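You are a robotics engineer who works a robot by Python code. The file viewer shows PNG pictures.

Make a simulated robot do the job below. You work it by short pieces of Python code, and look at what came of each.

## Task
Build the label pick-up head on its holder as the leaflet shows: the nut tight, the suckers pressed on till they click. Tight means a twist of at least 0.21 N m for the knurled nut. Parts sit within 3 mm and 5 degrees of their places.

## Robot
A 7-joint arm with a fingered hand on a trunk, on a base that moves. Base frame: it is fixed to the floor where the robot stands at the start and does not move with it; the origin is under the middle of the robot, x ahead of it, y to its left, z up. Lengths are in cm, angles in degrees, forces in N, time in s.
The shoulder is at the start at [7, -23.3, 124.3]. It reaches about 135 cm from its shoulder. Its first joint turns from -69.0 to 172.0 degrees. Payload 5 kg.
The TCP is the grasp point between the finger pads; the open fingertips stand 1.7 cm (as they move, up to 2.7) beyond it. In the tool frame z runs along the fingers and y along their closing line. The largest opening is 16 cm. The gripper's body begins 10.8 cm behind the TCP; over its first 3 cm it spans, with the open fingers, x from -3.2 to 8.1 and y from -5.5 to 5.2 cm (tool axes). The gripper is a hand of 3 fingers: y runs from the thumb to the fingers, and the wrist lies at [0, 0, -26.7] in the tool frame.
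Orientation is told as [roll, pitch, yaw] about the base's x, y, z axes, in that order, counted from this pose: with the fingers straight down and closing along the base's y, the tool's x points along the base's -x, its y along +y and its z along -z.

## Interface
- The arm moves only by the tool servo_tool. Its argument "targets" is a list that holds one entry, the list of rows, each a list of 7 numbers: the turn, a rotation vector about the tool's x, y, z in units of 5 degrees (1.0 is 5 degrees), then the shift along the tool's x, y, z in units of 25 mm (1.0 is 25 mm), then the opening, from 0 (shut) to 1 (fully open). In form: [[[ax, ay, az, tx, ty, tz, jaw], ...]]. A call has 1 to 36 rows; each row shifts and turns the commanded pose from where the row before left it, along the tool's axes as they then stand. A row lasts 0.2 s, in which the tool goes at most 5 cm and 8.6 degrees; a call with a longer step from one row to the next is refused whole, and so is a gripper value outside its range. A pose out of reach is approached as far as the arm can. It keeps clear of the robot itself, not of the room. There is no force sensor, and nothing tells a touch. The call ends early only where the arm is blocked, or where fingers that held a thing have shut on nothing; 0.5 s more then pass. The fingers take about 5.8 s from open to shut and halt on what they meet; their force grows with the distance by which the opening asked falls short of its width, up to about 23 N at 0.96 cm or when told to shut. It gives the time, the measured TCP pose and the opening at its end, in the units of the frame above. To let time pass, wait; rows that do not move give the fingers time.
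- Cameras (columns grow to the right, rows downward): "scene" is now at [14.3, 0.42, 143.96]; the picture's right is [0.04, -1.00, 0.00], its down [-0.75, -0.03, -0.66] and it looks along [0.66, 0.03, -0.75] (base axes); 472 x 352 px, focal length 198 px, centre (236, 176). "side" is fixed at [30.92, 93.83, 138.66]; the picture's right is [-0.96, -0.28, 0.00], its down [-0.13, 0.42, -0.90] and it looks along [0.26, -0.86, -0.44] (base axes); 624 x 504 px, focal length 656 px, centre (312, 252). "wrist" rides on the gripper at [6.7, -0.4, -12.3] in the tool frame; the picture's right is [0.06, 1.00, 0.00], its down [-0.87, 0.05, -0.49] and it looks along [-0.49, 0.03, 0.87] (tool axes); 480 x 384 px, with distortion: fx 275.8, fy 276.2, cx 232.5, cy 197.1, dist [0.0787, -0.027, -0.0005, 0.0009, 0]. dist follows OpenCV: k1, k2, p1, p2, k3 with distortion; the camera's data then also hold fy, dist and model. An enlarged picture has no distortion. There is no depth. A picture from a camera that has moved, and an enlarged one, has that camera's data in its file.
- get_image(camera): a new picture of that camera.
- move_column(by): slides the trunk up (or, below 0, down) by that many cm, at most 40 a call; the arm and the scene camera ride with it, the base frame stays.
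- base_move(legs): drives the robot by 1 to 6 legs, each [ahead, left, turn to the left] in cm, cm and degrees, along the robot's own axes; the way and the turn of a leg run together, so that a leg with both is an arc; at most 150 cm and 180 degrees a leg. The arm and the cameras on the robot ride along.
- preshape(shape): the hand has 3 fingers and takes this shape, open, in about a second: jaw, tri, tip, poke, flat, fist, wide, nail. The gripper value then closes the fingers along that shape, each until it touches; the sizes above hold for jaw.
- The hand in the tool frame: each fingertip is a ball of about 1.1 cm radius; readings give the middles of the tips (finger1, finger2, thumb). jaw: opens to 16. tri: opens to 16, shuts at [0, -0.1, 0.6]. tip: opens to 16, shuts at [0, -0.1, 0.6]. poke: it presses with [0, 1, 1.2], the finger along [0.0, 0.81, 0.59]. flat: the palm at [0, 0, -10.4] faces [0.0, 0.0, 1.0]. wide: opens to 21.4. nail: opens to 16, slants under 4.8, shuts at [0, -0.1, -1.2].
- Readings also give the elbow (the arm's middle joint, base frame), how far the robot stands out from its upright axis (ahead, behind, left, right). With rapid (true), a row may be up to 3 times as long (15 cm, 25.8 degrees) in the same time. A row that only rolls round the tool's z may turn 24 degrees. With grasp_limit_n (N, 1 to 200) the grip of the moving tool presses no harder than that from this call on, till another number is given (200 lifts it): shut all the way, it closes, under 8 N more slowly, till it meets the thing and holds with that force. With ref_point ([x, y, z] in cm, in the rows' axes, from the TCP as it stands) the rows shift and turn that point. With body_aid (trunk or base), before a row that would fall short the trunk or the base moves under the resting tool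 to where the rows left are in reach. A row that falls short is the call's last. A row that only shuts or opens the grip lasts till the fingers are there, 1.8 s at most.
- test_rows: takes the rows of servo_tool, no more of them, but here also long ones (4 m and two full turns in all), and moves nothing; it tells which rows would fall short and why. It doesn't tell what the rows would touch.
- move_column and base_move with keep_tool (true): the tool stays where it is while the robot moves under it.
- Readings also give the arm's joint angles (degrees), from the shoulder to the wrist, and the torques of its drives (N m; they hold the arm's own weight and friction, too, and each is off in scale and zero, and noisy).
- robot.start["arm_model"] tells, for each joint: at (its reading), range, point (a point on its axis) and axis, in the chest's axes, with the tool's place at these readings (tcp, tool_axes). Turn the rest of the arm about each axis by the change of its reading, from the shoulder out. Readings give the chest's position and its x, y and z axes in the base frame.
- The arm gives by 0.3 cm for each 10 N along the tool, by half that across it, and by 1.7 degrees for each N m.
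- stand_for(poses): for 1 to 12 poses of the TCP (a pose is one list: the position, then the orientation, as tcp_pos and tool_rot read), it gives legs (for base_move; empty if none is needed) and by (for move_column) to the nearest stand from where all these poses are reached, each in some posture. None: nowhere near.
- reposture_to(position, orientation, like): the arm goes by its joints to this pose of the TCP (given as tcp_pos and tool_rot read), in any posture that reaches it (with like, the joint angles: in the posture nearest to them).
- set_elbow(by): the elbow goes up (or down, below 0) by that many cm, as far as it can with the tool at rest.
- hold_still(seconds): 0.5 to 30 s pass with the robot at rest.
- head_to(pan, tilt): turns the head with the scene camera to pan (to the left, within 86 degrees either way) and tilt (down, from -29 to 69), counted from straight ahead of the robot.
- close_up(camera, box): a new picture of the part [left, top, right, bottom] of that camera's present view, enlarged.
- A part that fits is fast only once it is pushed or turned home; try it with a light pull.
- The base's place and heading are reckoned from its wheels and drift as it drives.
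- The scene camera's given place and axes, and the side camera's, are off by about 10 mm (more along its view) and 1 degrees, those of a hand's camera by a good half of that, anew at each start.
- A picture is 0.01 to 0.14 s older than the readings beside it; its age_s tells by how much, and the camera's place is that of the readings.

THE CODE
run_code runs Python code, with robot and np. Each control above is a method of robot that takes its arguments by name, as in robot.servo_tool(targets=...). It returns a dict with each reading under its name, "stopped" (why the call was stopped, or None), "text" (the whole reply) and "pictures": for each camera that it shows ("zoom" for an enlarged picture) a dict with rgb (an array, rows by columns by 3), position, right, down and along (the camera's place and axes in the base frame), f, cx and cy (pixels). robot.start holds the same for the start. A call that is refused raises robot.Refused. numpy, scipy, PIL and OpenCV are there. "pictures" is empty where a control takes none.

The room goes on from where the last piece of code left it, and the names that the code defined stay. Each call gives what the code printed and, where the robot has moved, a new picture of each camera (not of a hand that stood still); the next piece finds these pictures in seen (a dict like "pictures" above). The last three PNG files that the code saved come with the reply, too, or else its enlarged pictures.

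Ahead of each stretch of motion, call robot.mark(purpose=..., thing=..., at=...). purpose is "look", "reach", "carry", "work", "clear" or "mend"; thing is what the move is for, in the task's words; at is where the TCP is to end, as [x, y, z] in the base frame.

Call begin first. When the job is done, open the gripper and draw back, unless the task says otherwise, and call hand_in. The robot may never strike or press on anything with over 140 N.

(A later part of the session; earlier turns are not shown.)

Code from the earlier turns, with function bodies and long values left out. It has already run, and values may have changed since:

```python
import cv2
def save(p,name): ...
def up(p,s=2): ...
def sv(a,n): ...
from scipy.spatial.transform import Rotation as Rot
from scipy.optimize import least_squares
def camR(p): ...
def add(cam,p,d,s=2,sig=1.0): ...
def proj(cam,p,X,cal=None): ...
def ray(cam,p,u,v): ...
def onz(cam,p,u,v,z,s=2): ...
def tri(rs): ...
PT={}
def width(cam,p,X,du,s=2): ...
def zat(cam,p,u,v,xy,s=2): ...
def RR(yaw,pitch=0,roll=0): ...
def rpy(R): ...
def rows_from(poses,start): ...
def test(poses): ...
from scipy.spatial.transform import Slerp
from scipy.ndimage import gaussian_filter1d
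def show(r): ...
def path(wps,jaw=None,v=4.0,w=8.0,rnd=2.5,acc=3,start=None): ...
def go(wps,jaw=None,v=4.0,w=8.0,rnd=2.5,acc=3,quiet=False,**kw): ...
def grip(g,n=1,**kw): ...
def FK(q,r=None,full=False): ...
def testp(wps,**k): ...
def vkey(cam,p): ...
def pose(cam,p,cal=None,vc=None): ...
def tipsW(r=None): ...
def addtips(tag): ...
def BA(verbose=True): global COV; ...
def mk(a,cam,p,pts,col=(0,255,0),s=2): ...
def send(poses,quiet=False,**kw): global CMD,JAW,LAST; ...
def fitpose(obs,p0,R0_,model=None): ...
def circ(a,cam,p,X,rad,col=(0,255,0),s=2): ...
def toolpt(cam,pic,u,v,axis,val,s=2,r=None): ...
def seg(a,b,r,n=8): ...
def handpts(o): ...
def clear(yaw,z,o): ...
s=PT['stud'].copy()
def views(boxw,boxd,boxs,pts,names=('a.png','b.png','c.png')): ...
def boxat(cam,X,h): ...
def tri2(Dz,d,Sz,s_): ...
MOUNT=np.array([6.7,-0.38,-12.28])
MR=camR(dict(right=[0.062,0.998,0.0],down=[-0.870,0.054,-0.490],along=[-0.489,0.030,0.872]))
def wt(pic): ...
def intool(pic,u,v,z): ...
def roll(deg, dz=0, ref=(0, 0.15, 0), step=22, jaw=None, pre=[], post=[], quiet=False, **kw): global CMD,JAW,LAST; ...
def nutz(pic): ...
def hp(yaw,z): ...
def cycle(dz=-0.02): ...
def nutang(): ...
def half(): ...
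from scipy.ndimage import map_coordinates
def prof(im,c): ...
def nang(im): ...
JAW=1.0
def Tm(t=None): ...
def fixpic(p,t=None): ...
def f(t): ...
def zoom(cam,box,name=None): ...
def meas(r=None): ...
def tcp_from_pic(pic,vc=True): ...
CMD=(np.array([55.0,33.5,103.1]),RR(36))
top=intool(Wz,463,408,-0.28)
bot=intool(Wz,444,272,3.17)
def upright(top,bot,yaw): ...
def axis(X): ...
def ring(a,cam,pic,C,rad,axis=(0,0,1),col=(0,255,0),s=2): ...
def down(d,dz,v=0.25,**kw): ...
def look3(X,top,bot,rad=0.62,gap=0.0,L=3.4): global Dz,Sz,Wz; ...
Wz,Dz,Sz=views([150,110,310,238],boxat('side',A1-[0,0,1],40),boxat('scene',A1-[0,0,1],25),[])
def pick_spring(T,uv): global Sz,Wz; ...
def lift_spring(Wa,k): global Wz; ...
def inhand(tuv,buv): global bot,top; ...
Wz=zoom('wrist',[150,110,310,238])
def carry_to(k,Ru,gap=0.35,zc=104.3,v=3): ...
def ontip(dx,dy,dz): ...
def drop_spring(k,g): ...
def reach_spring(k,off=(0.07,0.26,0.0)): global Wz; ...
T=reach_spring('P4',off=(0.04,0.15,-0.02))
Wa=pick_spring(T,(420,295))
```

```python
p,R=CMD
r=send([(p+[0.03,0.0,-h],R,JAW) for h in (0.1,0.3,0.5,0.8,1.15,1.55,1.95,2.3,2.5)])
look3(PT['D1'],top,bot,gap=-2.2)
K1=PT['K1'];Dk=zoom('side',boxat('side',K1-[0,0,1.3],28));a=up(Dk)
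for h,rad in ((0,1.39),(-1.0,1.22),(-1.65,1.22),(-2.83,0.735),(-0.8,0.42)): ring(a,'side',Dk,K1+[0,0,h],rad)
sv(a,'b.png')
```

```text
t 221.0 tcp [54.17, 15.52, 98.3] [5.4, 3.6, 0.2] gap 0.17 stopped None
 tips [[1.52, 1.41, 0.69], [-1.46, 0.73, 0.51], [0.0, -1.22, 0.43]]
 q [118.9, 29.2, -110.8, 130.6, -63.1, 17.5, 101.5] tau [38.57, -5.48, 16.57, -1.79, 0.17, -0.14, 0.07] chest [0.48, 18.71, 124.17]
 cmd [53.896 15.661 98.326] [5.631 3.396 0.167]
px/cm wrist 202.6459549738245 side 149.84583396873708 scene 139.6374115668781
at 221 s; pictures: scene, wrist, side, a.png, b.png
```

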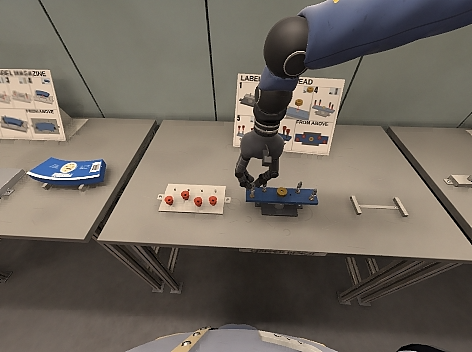

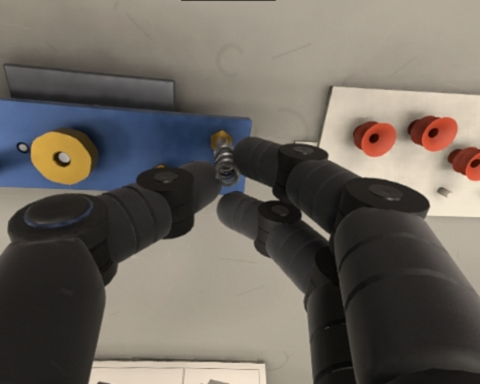

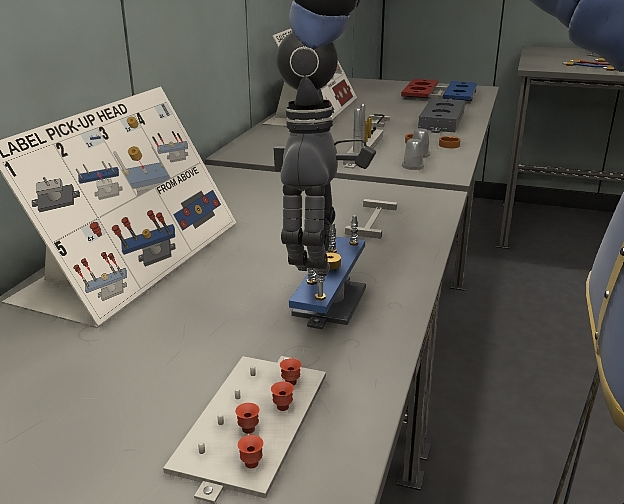

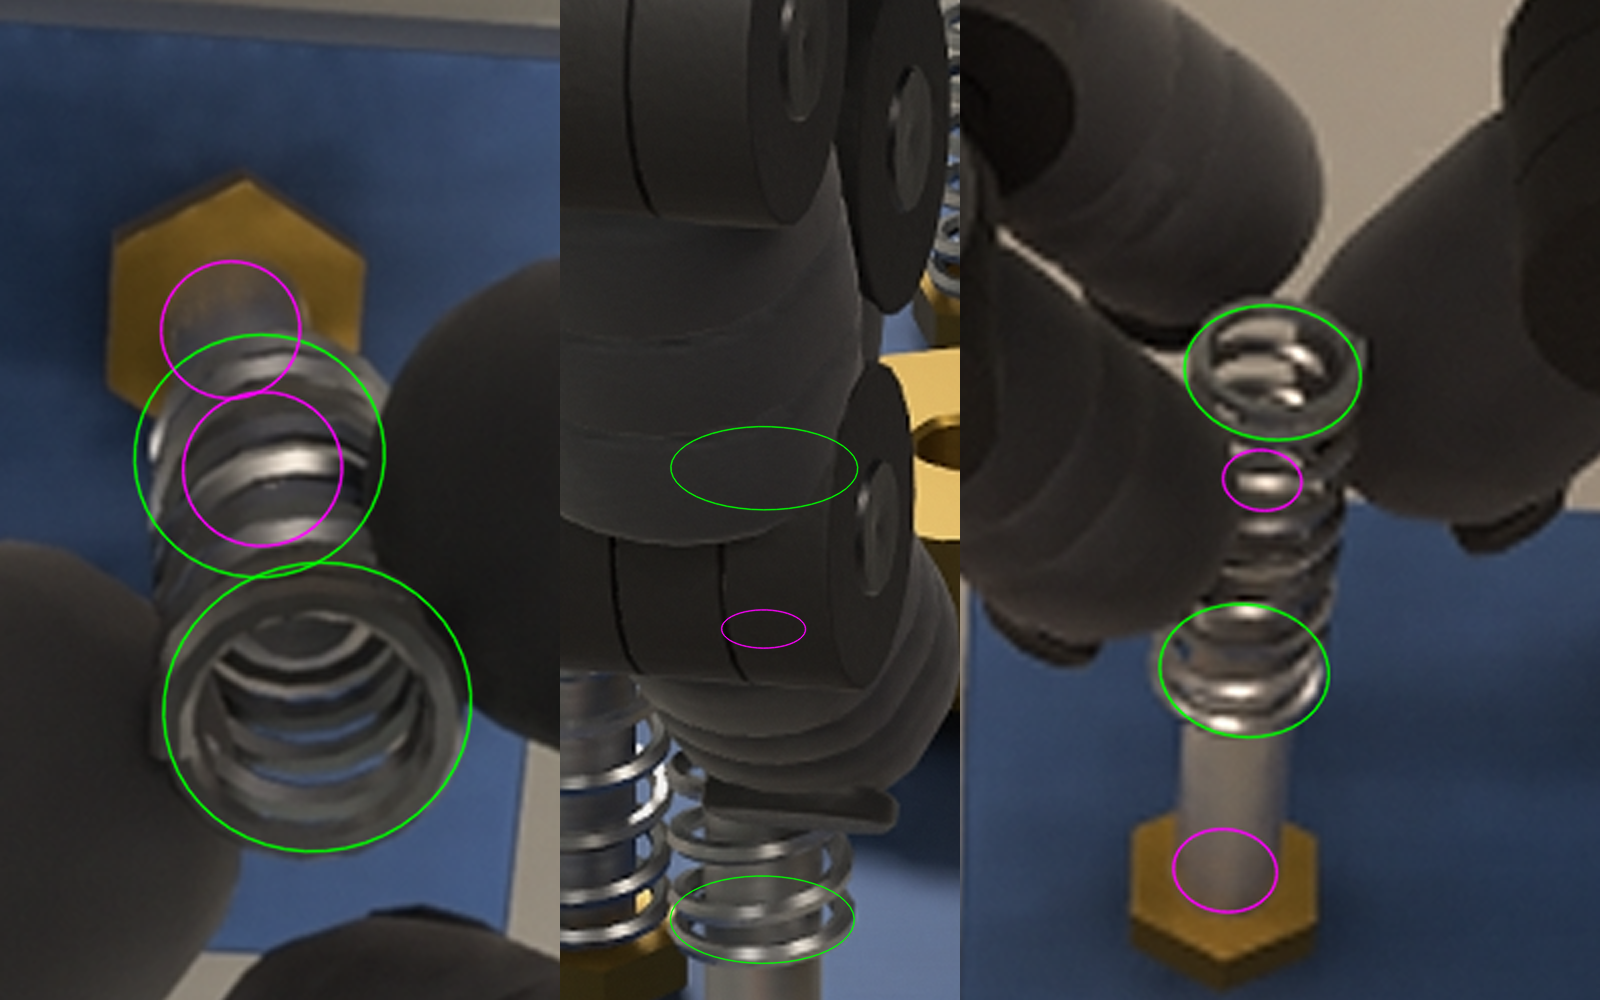

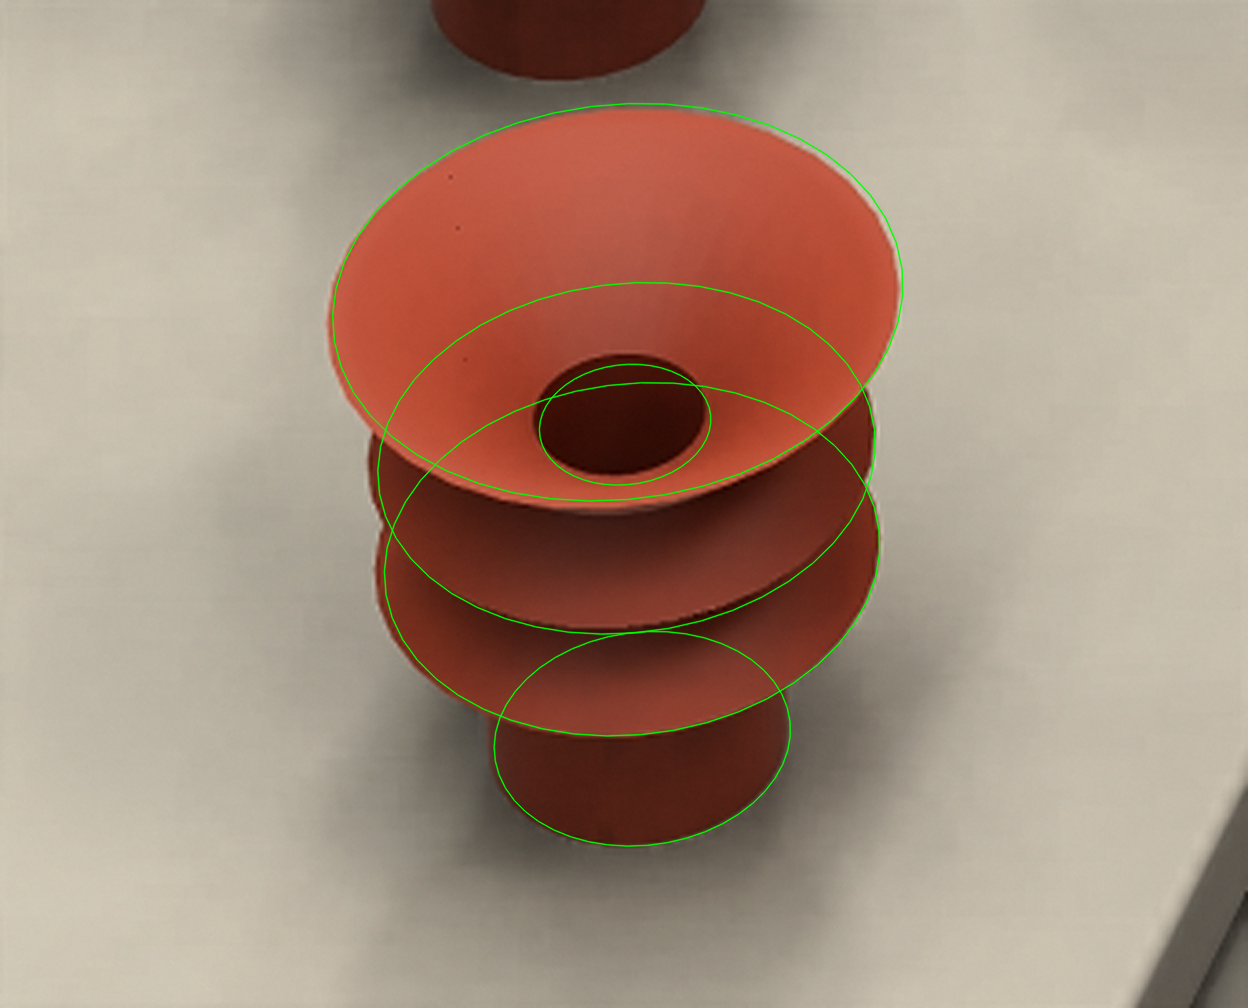

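```python
def RK(yaw): return RR(yaw)@Rot.from_euler('x',-2,degrees=True).as_matrix()
print(rpy(RK(0)),RK(0)@[0,2,0.6],RK(0)@[0,-2.2,0.42])
robot.mark(purpose='clear',thing='spring',at=list(CMD[0]+[0,0,4]))
r=grip(0.13,quiet=True)
GK=np.array([0.07,0.3,0.5])
WB=[140,90,320,234]
def sucker_rings(w,cam,pic,T,up_,col=(0,255,0),hs=((0,1.39),(0.73,0.42),(1.63,1.23),(2.81,0.74))):
    for h,rad in hs: ring(w,cam,pic,T-up_*h,rad,up_,col=col)
def reach_sucker(k,yaw,off=(0.08,0.22,-0.02),zc=103):
    global Wz,Rk
    Rk=RK(yaw);X=PT[k];g=X-[0,0,1.2]-Rk@GK-np.array(off);p,R=CMD
    sl=Slerp([0,1],Rot.from_matrix([R,Rk]))
    robot.mark(purpose='reach',thing='sucker',at=list(g))
    a=path([(np.r_[p[:2],zc],sl(0.05).as_matrix()),([p[0]*0.4+g[0]*0.6,max(23,(p[1]+g[1])/2),zc-0.5],sl(0.55).as_matrix()),(g+[0,0,8],sl(0.95).as_matrix()),(g+[0,0,3.9],Rk)],jaw=0.2,v=3.5,rnd=2.5)
    r=send(a+[(g+[0,0,h],Rk,0.2) for h in (3.55,3.4)])
    Wz=zoom('wrist',WB);w=up(Wz);up_=Rk.T@[0,0,1.];T=GK+up_*(1.2-3.4)
    sucker_rings(w,'wrist',wt(Wz),T,up_);sv(w,'a.png');print('expected rim px',2*proj('wrist',wt(Wz),T),'bore',2*proj('wrist',wt(Wz),T-up_*0.73))
    return T
T=reach_sucker('K4',89)
sv(up(zoom('scene',boxat('scene',s+[0,0,1],45))),'b.png')
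```

```text
[2. 0. 0.] [ 0.    2.02 -0.53] [ 0.    -2.184 -0.497]
t 226.1 tcp [53.43, 28.66, 92.4] [2.1, 0.0, 89.1] gap 2.98 stopped None
 tips [[1.5, 2.62, 0.83], [-1.53, 2.6, 0.74], [0.0, -2.84, 0.52]]
 q [117.7, 8.4, -114.5, 122.3, -58.2, 14.8, 22.8] tau [41.05, 2.01, 16.11, -1.0, -0.14, -0.1, 0.11] chest [0.53, 18.8, 124.25]
 cmd [53.457 29.003 92.367] [ 2.  0. 89.]
expected rim px [468.019 415.125] bore [467.055 390.091]
at 226 s; pictures: scene, wrist, side, a.png, b.png
```

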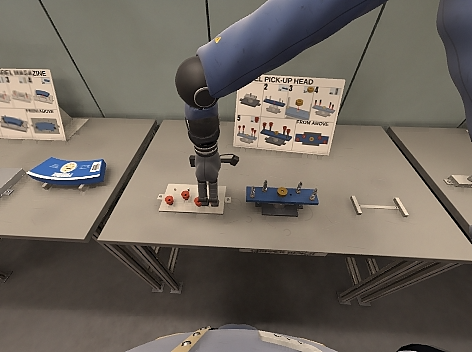

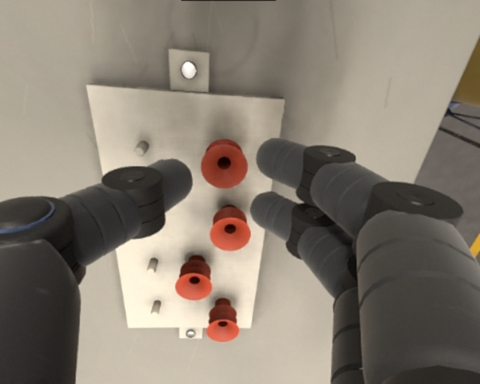

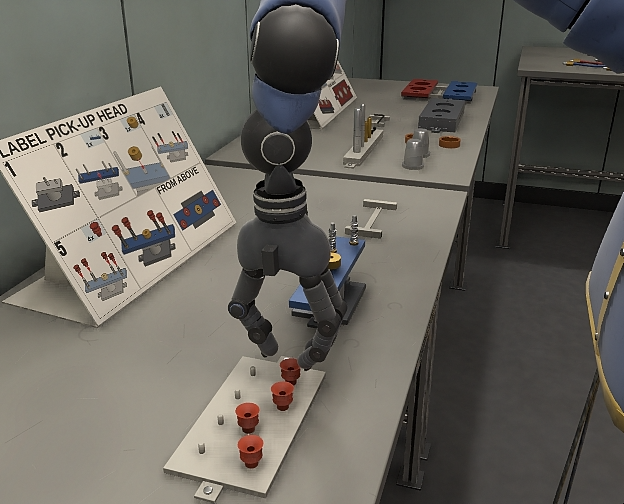

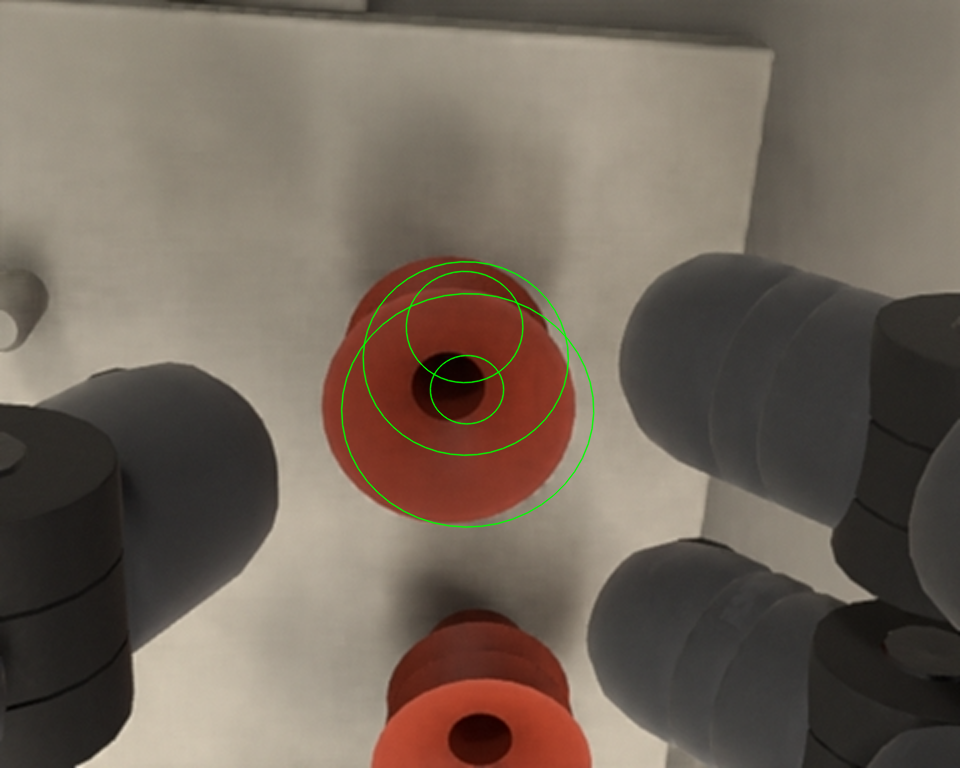

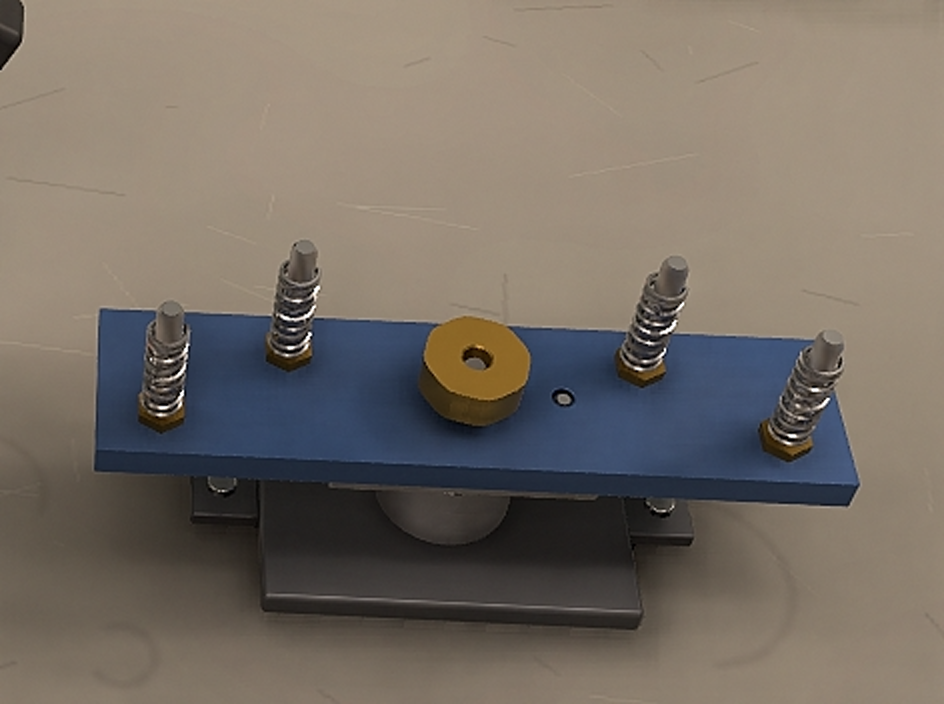

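```python
def grab_sucker(T,bore,lim=200):
    global Wz,Dz
    up_=Rk.T@[0,0,1.];B=T-up_*0.73
    d=Rk@(intool(Wz,*bore,B[2])-B);d[2]=0;d*=0.85;print('corr',d)
    p=CMD[0];go([(p+d+[0,0,-0.8],Rk),(p+d+[0,0,-3.4],Rk)],v=0.8,acc=1,rnd=0.3,quiet=True)
    Wa=zoom('wrist',WB);w=up(Wa);sucker_rings(w,'wrist',wt(Wa),GK+up_*1.2,up_)
    grip(0.0,n=2,grasp_limit_n=lim)
    Wz=zoom('wrist',WB);w2=up(Wz);sucker_rings(w2,'wrist',wt(Wz),GK+up_*1.2,up_);sv(np.hstack([w[:,100:860],w2[:,100:860]]),'a.png')
grab_sucker(T,(448.5,385.5))
X=PT['K4'];Dz=zoom('side',boxat('side',X-[0,0,1],45));a=up(Dz);sucker_rings(a,'side',Dz,X,np.array([0,0,1.]));sv(a,'b.png')
```

```text
corr [ 0.182 -0.039  0.   ]
t 229.1 tcp [53.76, 28.84, 88.98] [2.1, -0.1, 89.0] gap 1.38 stopped None
 tips [[1.58, 1.9, 0.74], [-1.51, 1.59, 0.63], [-0.01, -1.68, 0.39]]
 q [114.9, 7.6, -116.2, 121.4, -57.8, 11.7, 22.1] tau [41.78, 1.36, 15.96, -0.5, -0.13, -0.04, 0.1] chest [0.54, 18.81, 124.25]
 cmd [53.639 28.964 88.967] [ 2.  0. 89.]
at 229 s; pictures: scene, wrist, side, a.png, b.png
```

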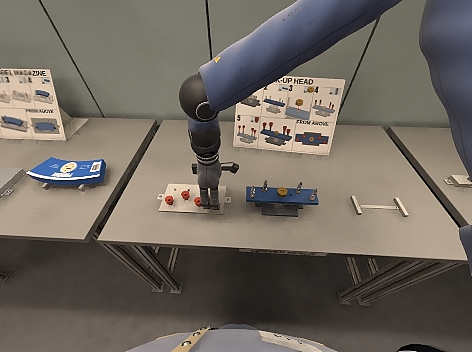

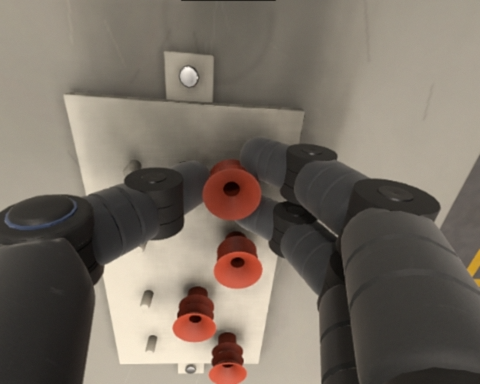

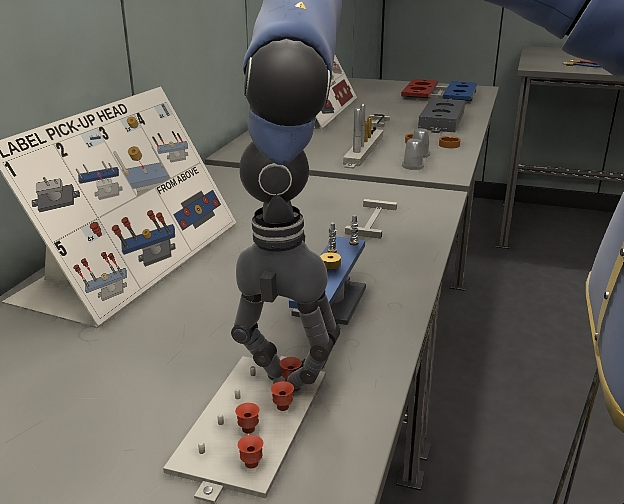

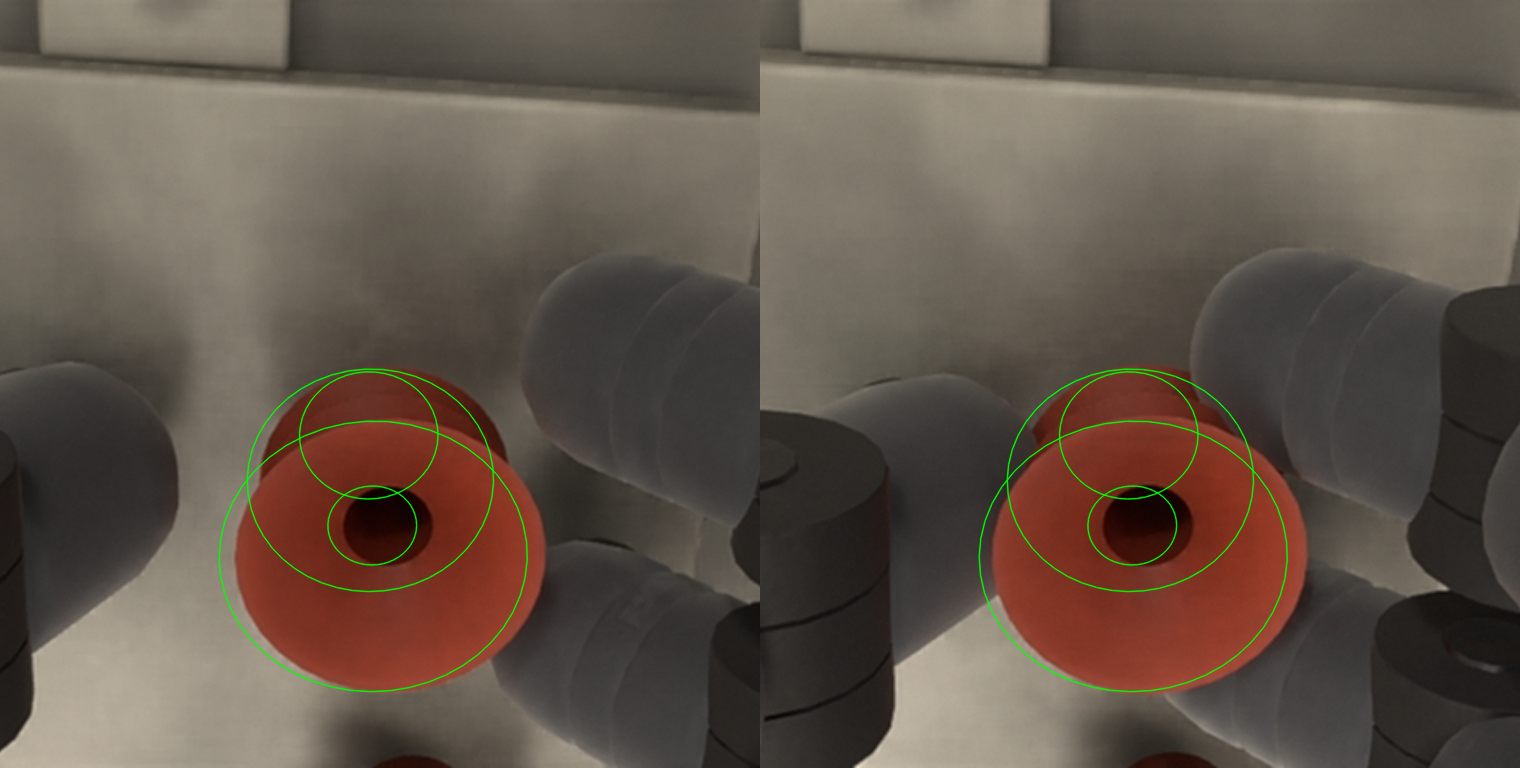

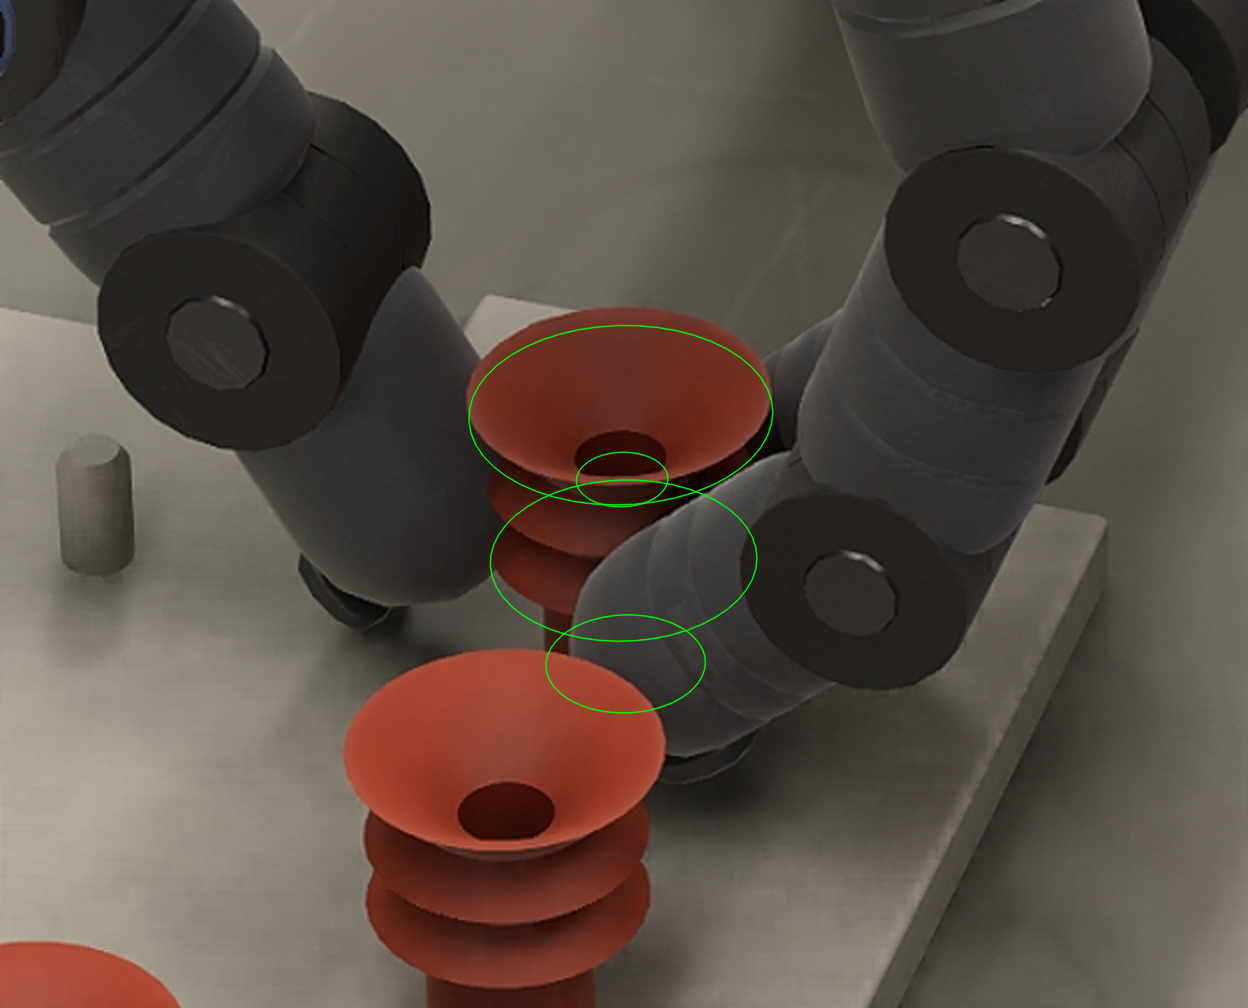

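```python
def fit_sucker(pic,T0,up0,draw='a.png',cam='wrist',meta=None):
    meta=meta or wt(pic)
    im=np.asarray(pic['rgb']).astype(float)
    red=(im[...,0]-im[...,1])/(im.sum(2)+20);lum=np.log(im[...,0]+8)
    x=np.r_[T0,up0[:2]/abs(up0[2])];sg=np.sign(up0[2])
    th=np.linspace(0,2*np.pi,72,endpoint=False)[:,None]
    def pts(x,h,rad):
        u=np.array([x[3],x[4],sg]);u/=np.linalg.norm(u);e1=np.cross(u,[0,1,0]);e1/=np.linalg.norm(e1);e2=np.cross(u,e1)
        return proj(cam,meta,x[:3]-u*h+rad*(np.cos(th)*e1+np.sin(th)*e2))
    for W_ in (14,6,3):
        obs=[]
        for h,rad,ch,sgn,thr in ((0,1.39,red,-1,0.03),(0.73,0.42,lum,1,0.06),(1.63,1.23,red,-1,0.03)):
            P=pts(x,h,rad);N=pts(x,h,rad+0.05)-P;N/=np.linalg.norm(N,axis=1)[:,None];d=np.arange(-W_,W_+.01,0.25)
            if h>1 and W_>6: continue
            Q=P[:,None]+N[:,None]*d[None,:,None]-0.5
            v=map_coordinates(ch,[Q[...,1],Q[...,0]],order=1);g=sgn*np.gradient(gaussian_filter1d(v,3,axis=1),axis=1)*4
            j=g.argmax(1);ok=(g.max(1)>thr)&(j>0)&(j<len(d)-1)
            if h>1:
                rim=pts(x,0,1.5).astype(np.float32);ok&=np.array([cv2.pointPolygonTest(rim,(float(a),float(b)),False)<0 for a,b in P])&(np.abs(N[:,0])<0.6)
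            obs.append((h,rad,ok,P+N*d[j][:,None],N))
        def f(x): return np.concatenate([((pts(x,h,rad)-E)*N).sum(1)[ok] for h,rad,ok,E,N in obs])
        sol=least_squares(f,x,loss='soft_l1',f_scale=0.4);x=sol.x
    u=np.array([x[3],x[4],sg]);u/=np.linalg.norm(u)
    if draw:
        w=up(pic);sucker_rings(w,cam,meta,x[:3],u);sv(w,draw)
    print('rim',x[:3],'up',u,'n',[int(o[2].sum()) for o in obs],'med res',np.median(np.abs(sol.fun)).round(2))
    return x[:3],x[:3]-u*2.81
def lift_sucker(k):
    global Wz,top,bot
    X=PT[k];robot.mark(purpose='carry',thing='sucker',at=[X[0]+0.4,X[1],99])
    go([(CMD[0]+[0,0,2.6],CMD[1])],v=0.7,acc=2)
    up_=CMD[1].T@[0,0,1.];Wz=zoom('wrist',WB);top,bot=fit_sucker(Wz,GK+[0,0.1,0]+up_*1.3,up_);print(rpy(upright(top,bot,89)))
lift_sucker('B1')
Dz=zoom('side',boxat('side',X+[0,0,1],45));a=up(Dz);p,R=meas();sucker_rings(a,'side',Dz,p+R@top,R@(top-bot)/2.81);sv(a,'b.png')
```

```text
t 230.8 tcp [53.82, 28.7, 91.52] [2.1, -0.1, 89.0] gap 1.3 stopped None
 tips [[1.58, 1.9, 0.74], [-1.57, 1.4, 0.57], [0.01, -1.53, 0.38]]
 q [117.2, 8.2, -114.9, 121.9, -58.0, 14.3, 22.5] tau [41.06, 0.88, 15.79, -1.74, -0.34, 0.01, 0.12] chest [0.72, 18.86, 124.16]
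 cmd [53.639 28.964 91.567] [ 2. -0. 89.]
rim [ 0.272  0.569 -0.948] up [ 0.068  0.044 -0.997] n [56, 72, 11] med res 0.46
[ 2.507  3.871 89.085]
at 231 s; pictures: scene, wrist, side, a.png, b.png
```

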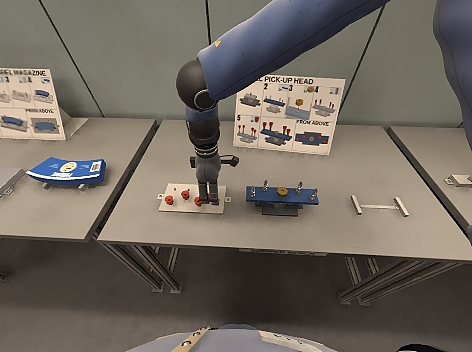

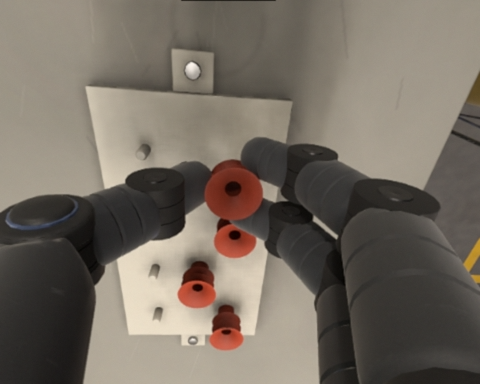

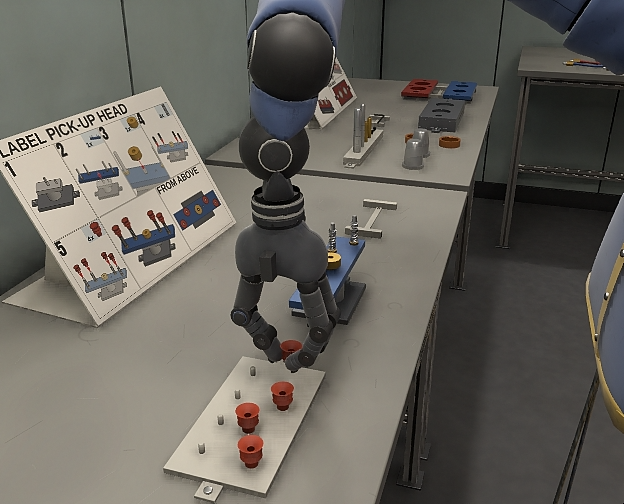

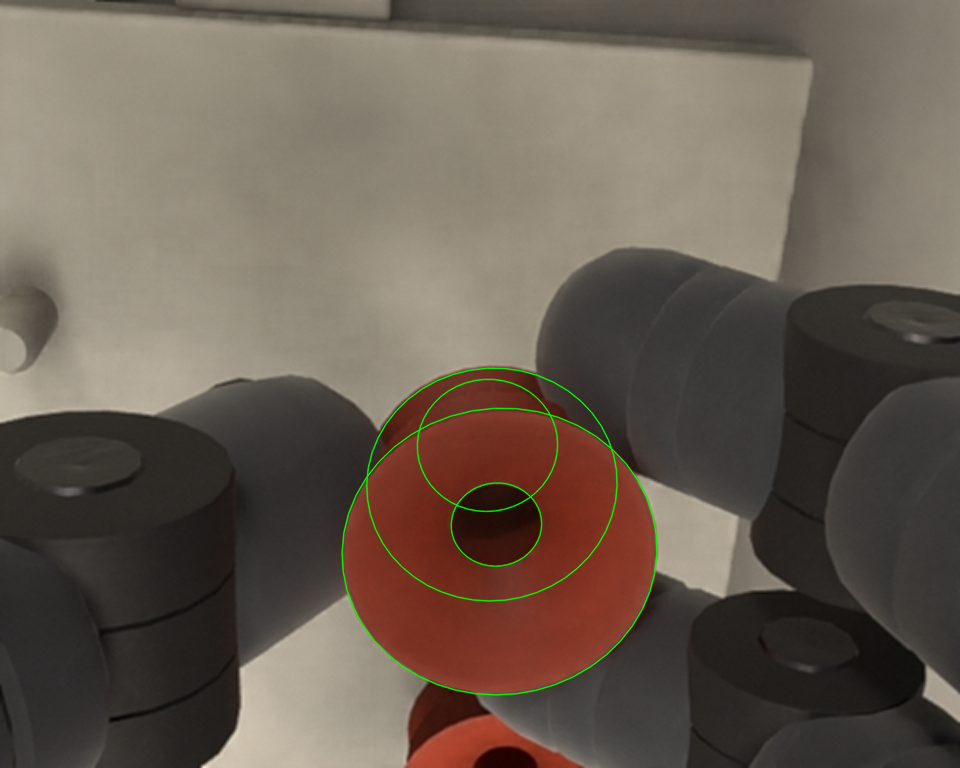

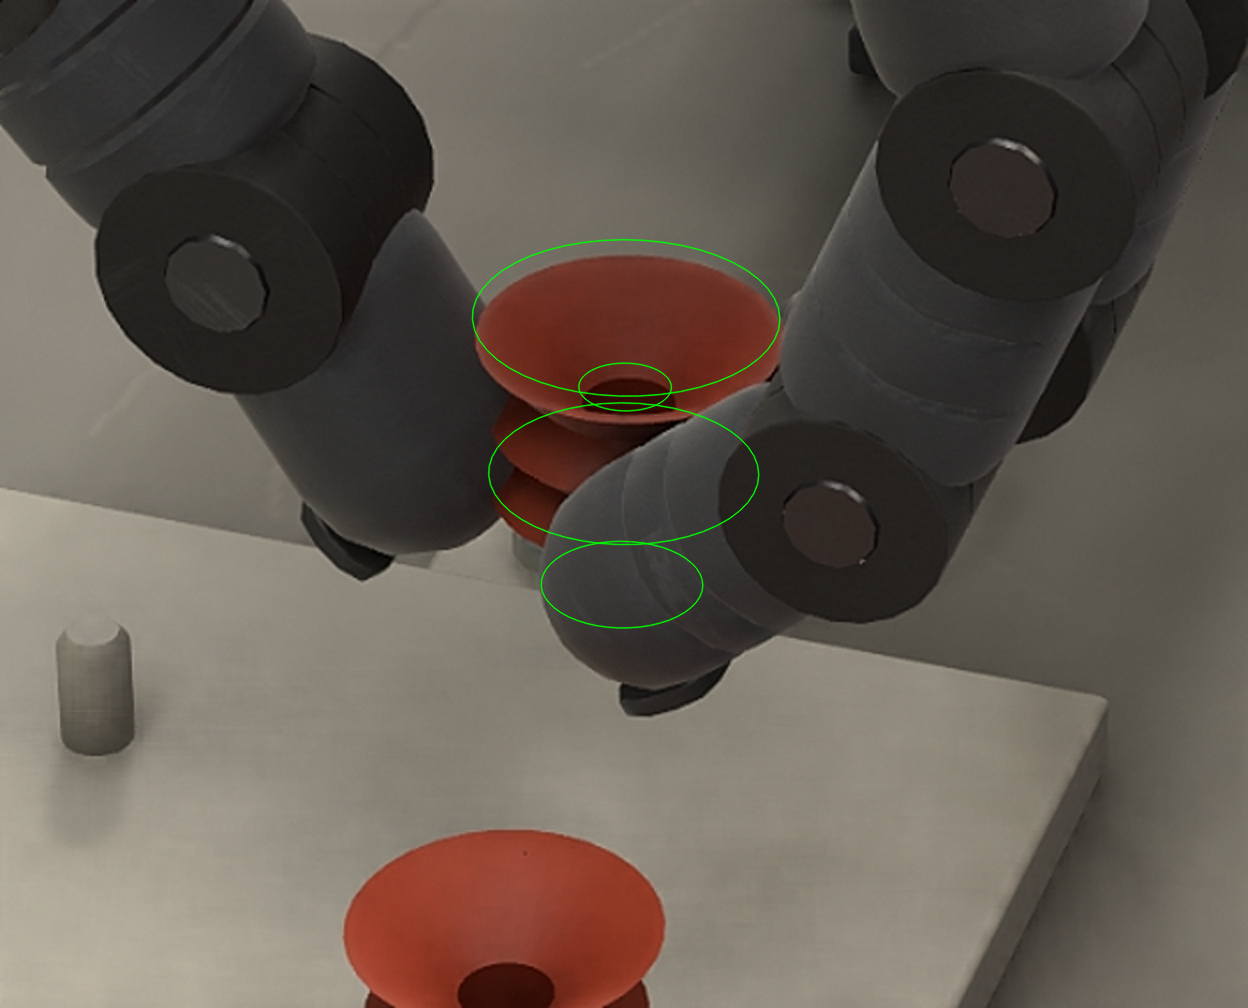

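```python
HB,HR,HL=0.69,1.61,2.79
def sucker_rings(w,cam,pic,T,up_,col=(0,255,0),hs=None):
    for h,rad in hs or ((0,1.39),(HB,0.42),(HR,1.24),(HL,0.74)): ring(w,cam,pic,T-up_*h,rad,up_,col=col)
def fit_sucker(pic,T0,up0,draw='a.png',cam='wrist',meta=None):
    meta=meta or wt(pic)
    im=np.asarray(pic['rgb']).astype(float)
    red=(im[...,0]-im[...,1])/(im.sum(2)+20);lum=np.log(im[...,0]+8)
    x=np.r_[T0,up0[:2]/abs(up0[2])];sg=np.sign(up0[2])
    th=np.linspace(0,2*np.pi,72,endpoint=False)[:,None]
    def pts(x,h,rad):
        u=np.array([x[3],x[4],sg]);u/=np.linalg.norm(u);e1=np.cross(u,[0,1,0]);e1/=np.linalg.norm(e1);e2=np.cross(u,e1)
        return proj(cam,meta,x[:3]-u*h+rad*(np.cos(th)*e1+np.sin(th)*e2))
    for W_ in (14,6,3):
        obs=[]
        for h,rad,ch,sgn,thr in ((0,1.40,red,-1,0.03),(HB,0.42,lum,1,0.06),(HR,1.245,red,-1,0.03)):
            P=pts(x,h,rad);N=pts(x,h,rad+0.05)-P;N/=np.linalg.norm(N,axis=1)[:,None];d=np.arange(-W_,W_+.01,0.25)
            if h>1 and W_>6: continue
            Q=P[:,None]+N[:,None]*d[None,:,None]-0.5
            v=map_coordinates(ch,[Q[...,1],Q[...,0]],order=1);g=sgn*np.gradient(gaussian_filter1d(v,3,axis=1),axis=1)*4
            j=g.argmax(1);ok=(g.max(1)>thr)&(j>0)&(j<len(d)-1)
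            if h>1:
                rim=pts(x,0,1.5).astype(np.float32);ok&=np.array([cv2.pointPolygonTest(rim,(float(a),float(b)),False)<0 for a,b in P])&(np.abs(N[:,0])<0.6)
            obs.append((h,rad,ok,P+N*d[j][:,None],N))
        def f(x): return np.concatenate([((pts(x,h,rad)-E)*N).sum(1)[ok] for h,rad,ok,E,N in obs])
        sol=least_squares(f,x,loss='soft_l1',f_scale=0.4);x=sol.x
    u=np.array([x[3],x[4],sg]);u/=np.linalg.norm(u)
    if draw:
        w=up(pic);sucker_rings(w,cam,meta,x[:3],u);sv(w,draw)
    print('rim',x[:3],'up',u,'n',[int(o[2].sum()) for o in obs],'med res',np.median(np.abs(sol.fun)).round(2))
    return x[:3],x[:3]-u*HL
top,bot=fit_sucker(Wz,top,(top-bot)/2.81,draw=None);print(rpy(upright(top,bot,115)))
ZU=np.array([0,0,1.])
def lookK(X,gap):
    global Wz,Dz,Sz,top,bot
    Wz=zoom('wrist',WB);Dz=zoom('side',boxat('side',X+[0,0,0.3],32));Sz=zoom('scene',boxat('scene',X+[0,0,0.3],22))
    top,bot=fit_sucker(Wz,top,(top-bot)/HL,draw=None)
    a=up(Sz);b=up(Dz);w=up(Wz)
    for im,cam,pic in ((a,'scene',Sz),(b,'side',Dz)):
        ring(im,cam,pic,X,0.28,col=(255,0,255));ring(im,cam,pic,X-[0,0,4.65],0.8,col=(255,0,255));sucker_rings(im,cam,pic,X+[0,0,gap+HL],ZU)
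    ad=(bot-top)/HL;sucker_rings(w,'wrist',wt(Wz),top,-ad);dn=meas()[1].T@-ZU
    ring(w,'wrist',wt(Wz),bot+dn*(gap+4.65),0.8,dn,col=(255,0,255))
    f_=lambda im,k:cv2.resize(im,None,fx=k,fy=k,interpolation=cv2.INTER_CUBIC)
    sv(np.hstack([f_(w[210:710,320:670],2),b[4:1004,374:874],f_(a[130:630,320:640],2)]),'a.png')
    print('px/cm wrist at base',2*2*Wz['f']/((bot+dn*(gap+4.65)-MOUNT)@MR[:,2]),'side',1/width('side',Dz,X,1),'scene',2/width('scene',Sz,X,1))
OFF=np.array([0.2,0.22,0.0])
r=carry_to('B1',upright(top,bot,115),gap=0.45,zc=103)
lookK(PT['B1'],0.45)
```

```text
rim [ 0.237  0.57  -0.86 ] up [ 0.068  0.044 -0.997] n [56, 72, 11] med res 0.25
[  2.517   3.927 115.086]
t 235.3 tcp [55.66, 1.2, 99.59] [2.4, 4.2, 115.2] gap 1.3 stopped None
 tips [[1.58, 1.9, 0.74], [-1.46, 1.46, 0.6], [0.03, -1.72, 0.42]]
 q [131.2, 33.7, -125.5, 133.4, -65.3, 18.0, -22.9] tau [35.34, -9.59, 14.35, -2.65, -0.55, -0.17, 0.09] chest [0.48, 18.64, 124.24]
 cmd [55.4    1.308 99.653] [  2.517   3.927 115.086]
rim [ 0.275  0.511 -0.854] up [ 0.029  0.036 -0.999] n [59, 72, 11] med res 0.27
px/cm wrist at base 146.91786700190588 side 122.31950123392188 scene 136.98946452460987
at 235 s; pictures: scene, wrist, side, a.png
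```

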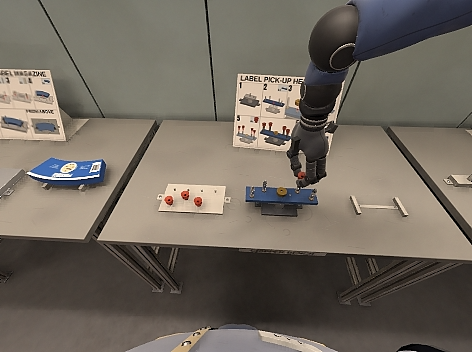

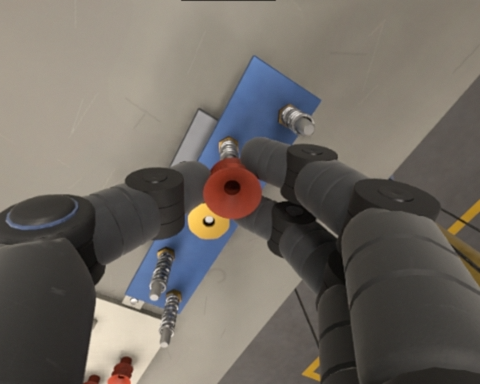

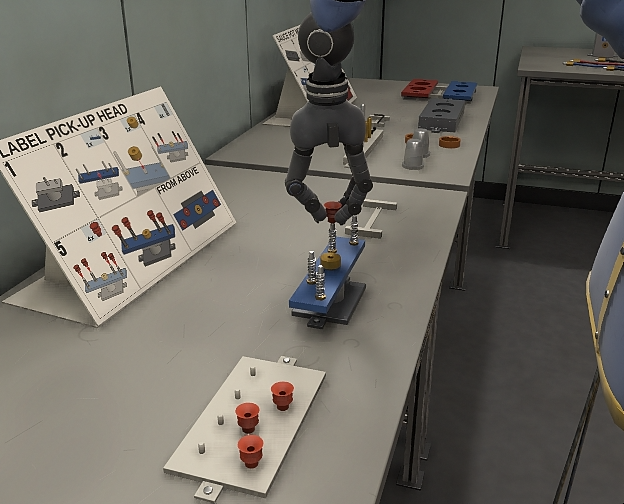

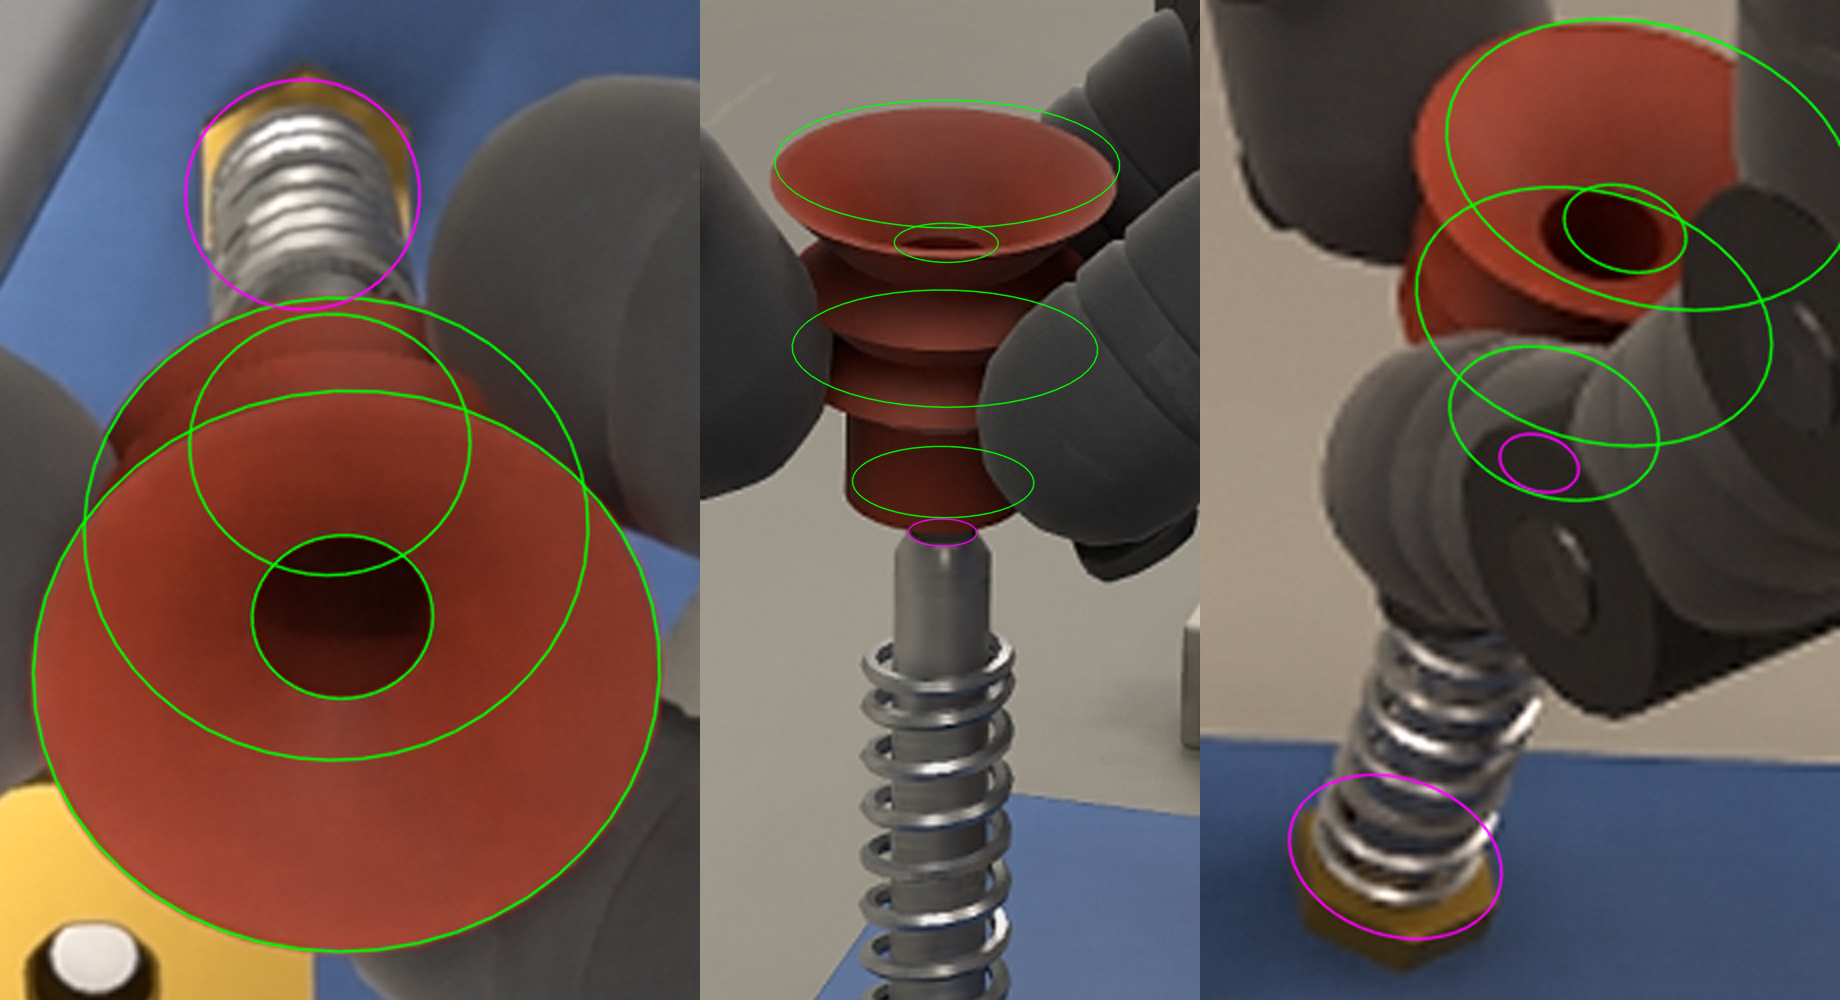

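```python
def right_and_lower(Rn,d,dz):
    p,R=CMD;b=p+R@bot+np.array([d[0],d[1],0]);pn=b-Rn@bot
    return go([(pn+[0,0,dz*0.4],Rn),(pn+[0,0,dz],Rn)],v=0.12,w=1.0,acc=1,rnd=0.05)
r=right_and_lower(RR(115,1.3,2.2),(-0.04,-0.05),-0.25)
lookK(PT['B1'],0.1)
```

```text
t 236.6 tcp [55.64, 1.17, 99.33] [2.2, 1.4, 115.3] gap 1.3 stopped None
 tips [[1.58, 1.9, 0.74], [-1.46, 1.46, 0.6], [0.03, -1.72, 0.42]]
 q [130.7, 36.0, -125.4, 133.2, -64.1, 18.5, -24.4] tau [35.39, -10.85, 14.93, -2.83, -0.5, -0.12, 0.1] chest [0.49, 18.63, 124.24]
 cmd [55.388  1.174 99.419] [  2.2   1.3 115. ]
rim [ 0.274  0.51  -0.852] up [ 0.03   0.035 -0.999] n [59, 72, 11] med res 0.26
px/cm wrist at base 150.00312816977723 side 122.31950123392188 scene 137.00358280151272
at 237 s; pictures: scene, wrist, side, a.png
```

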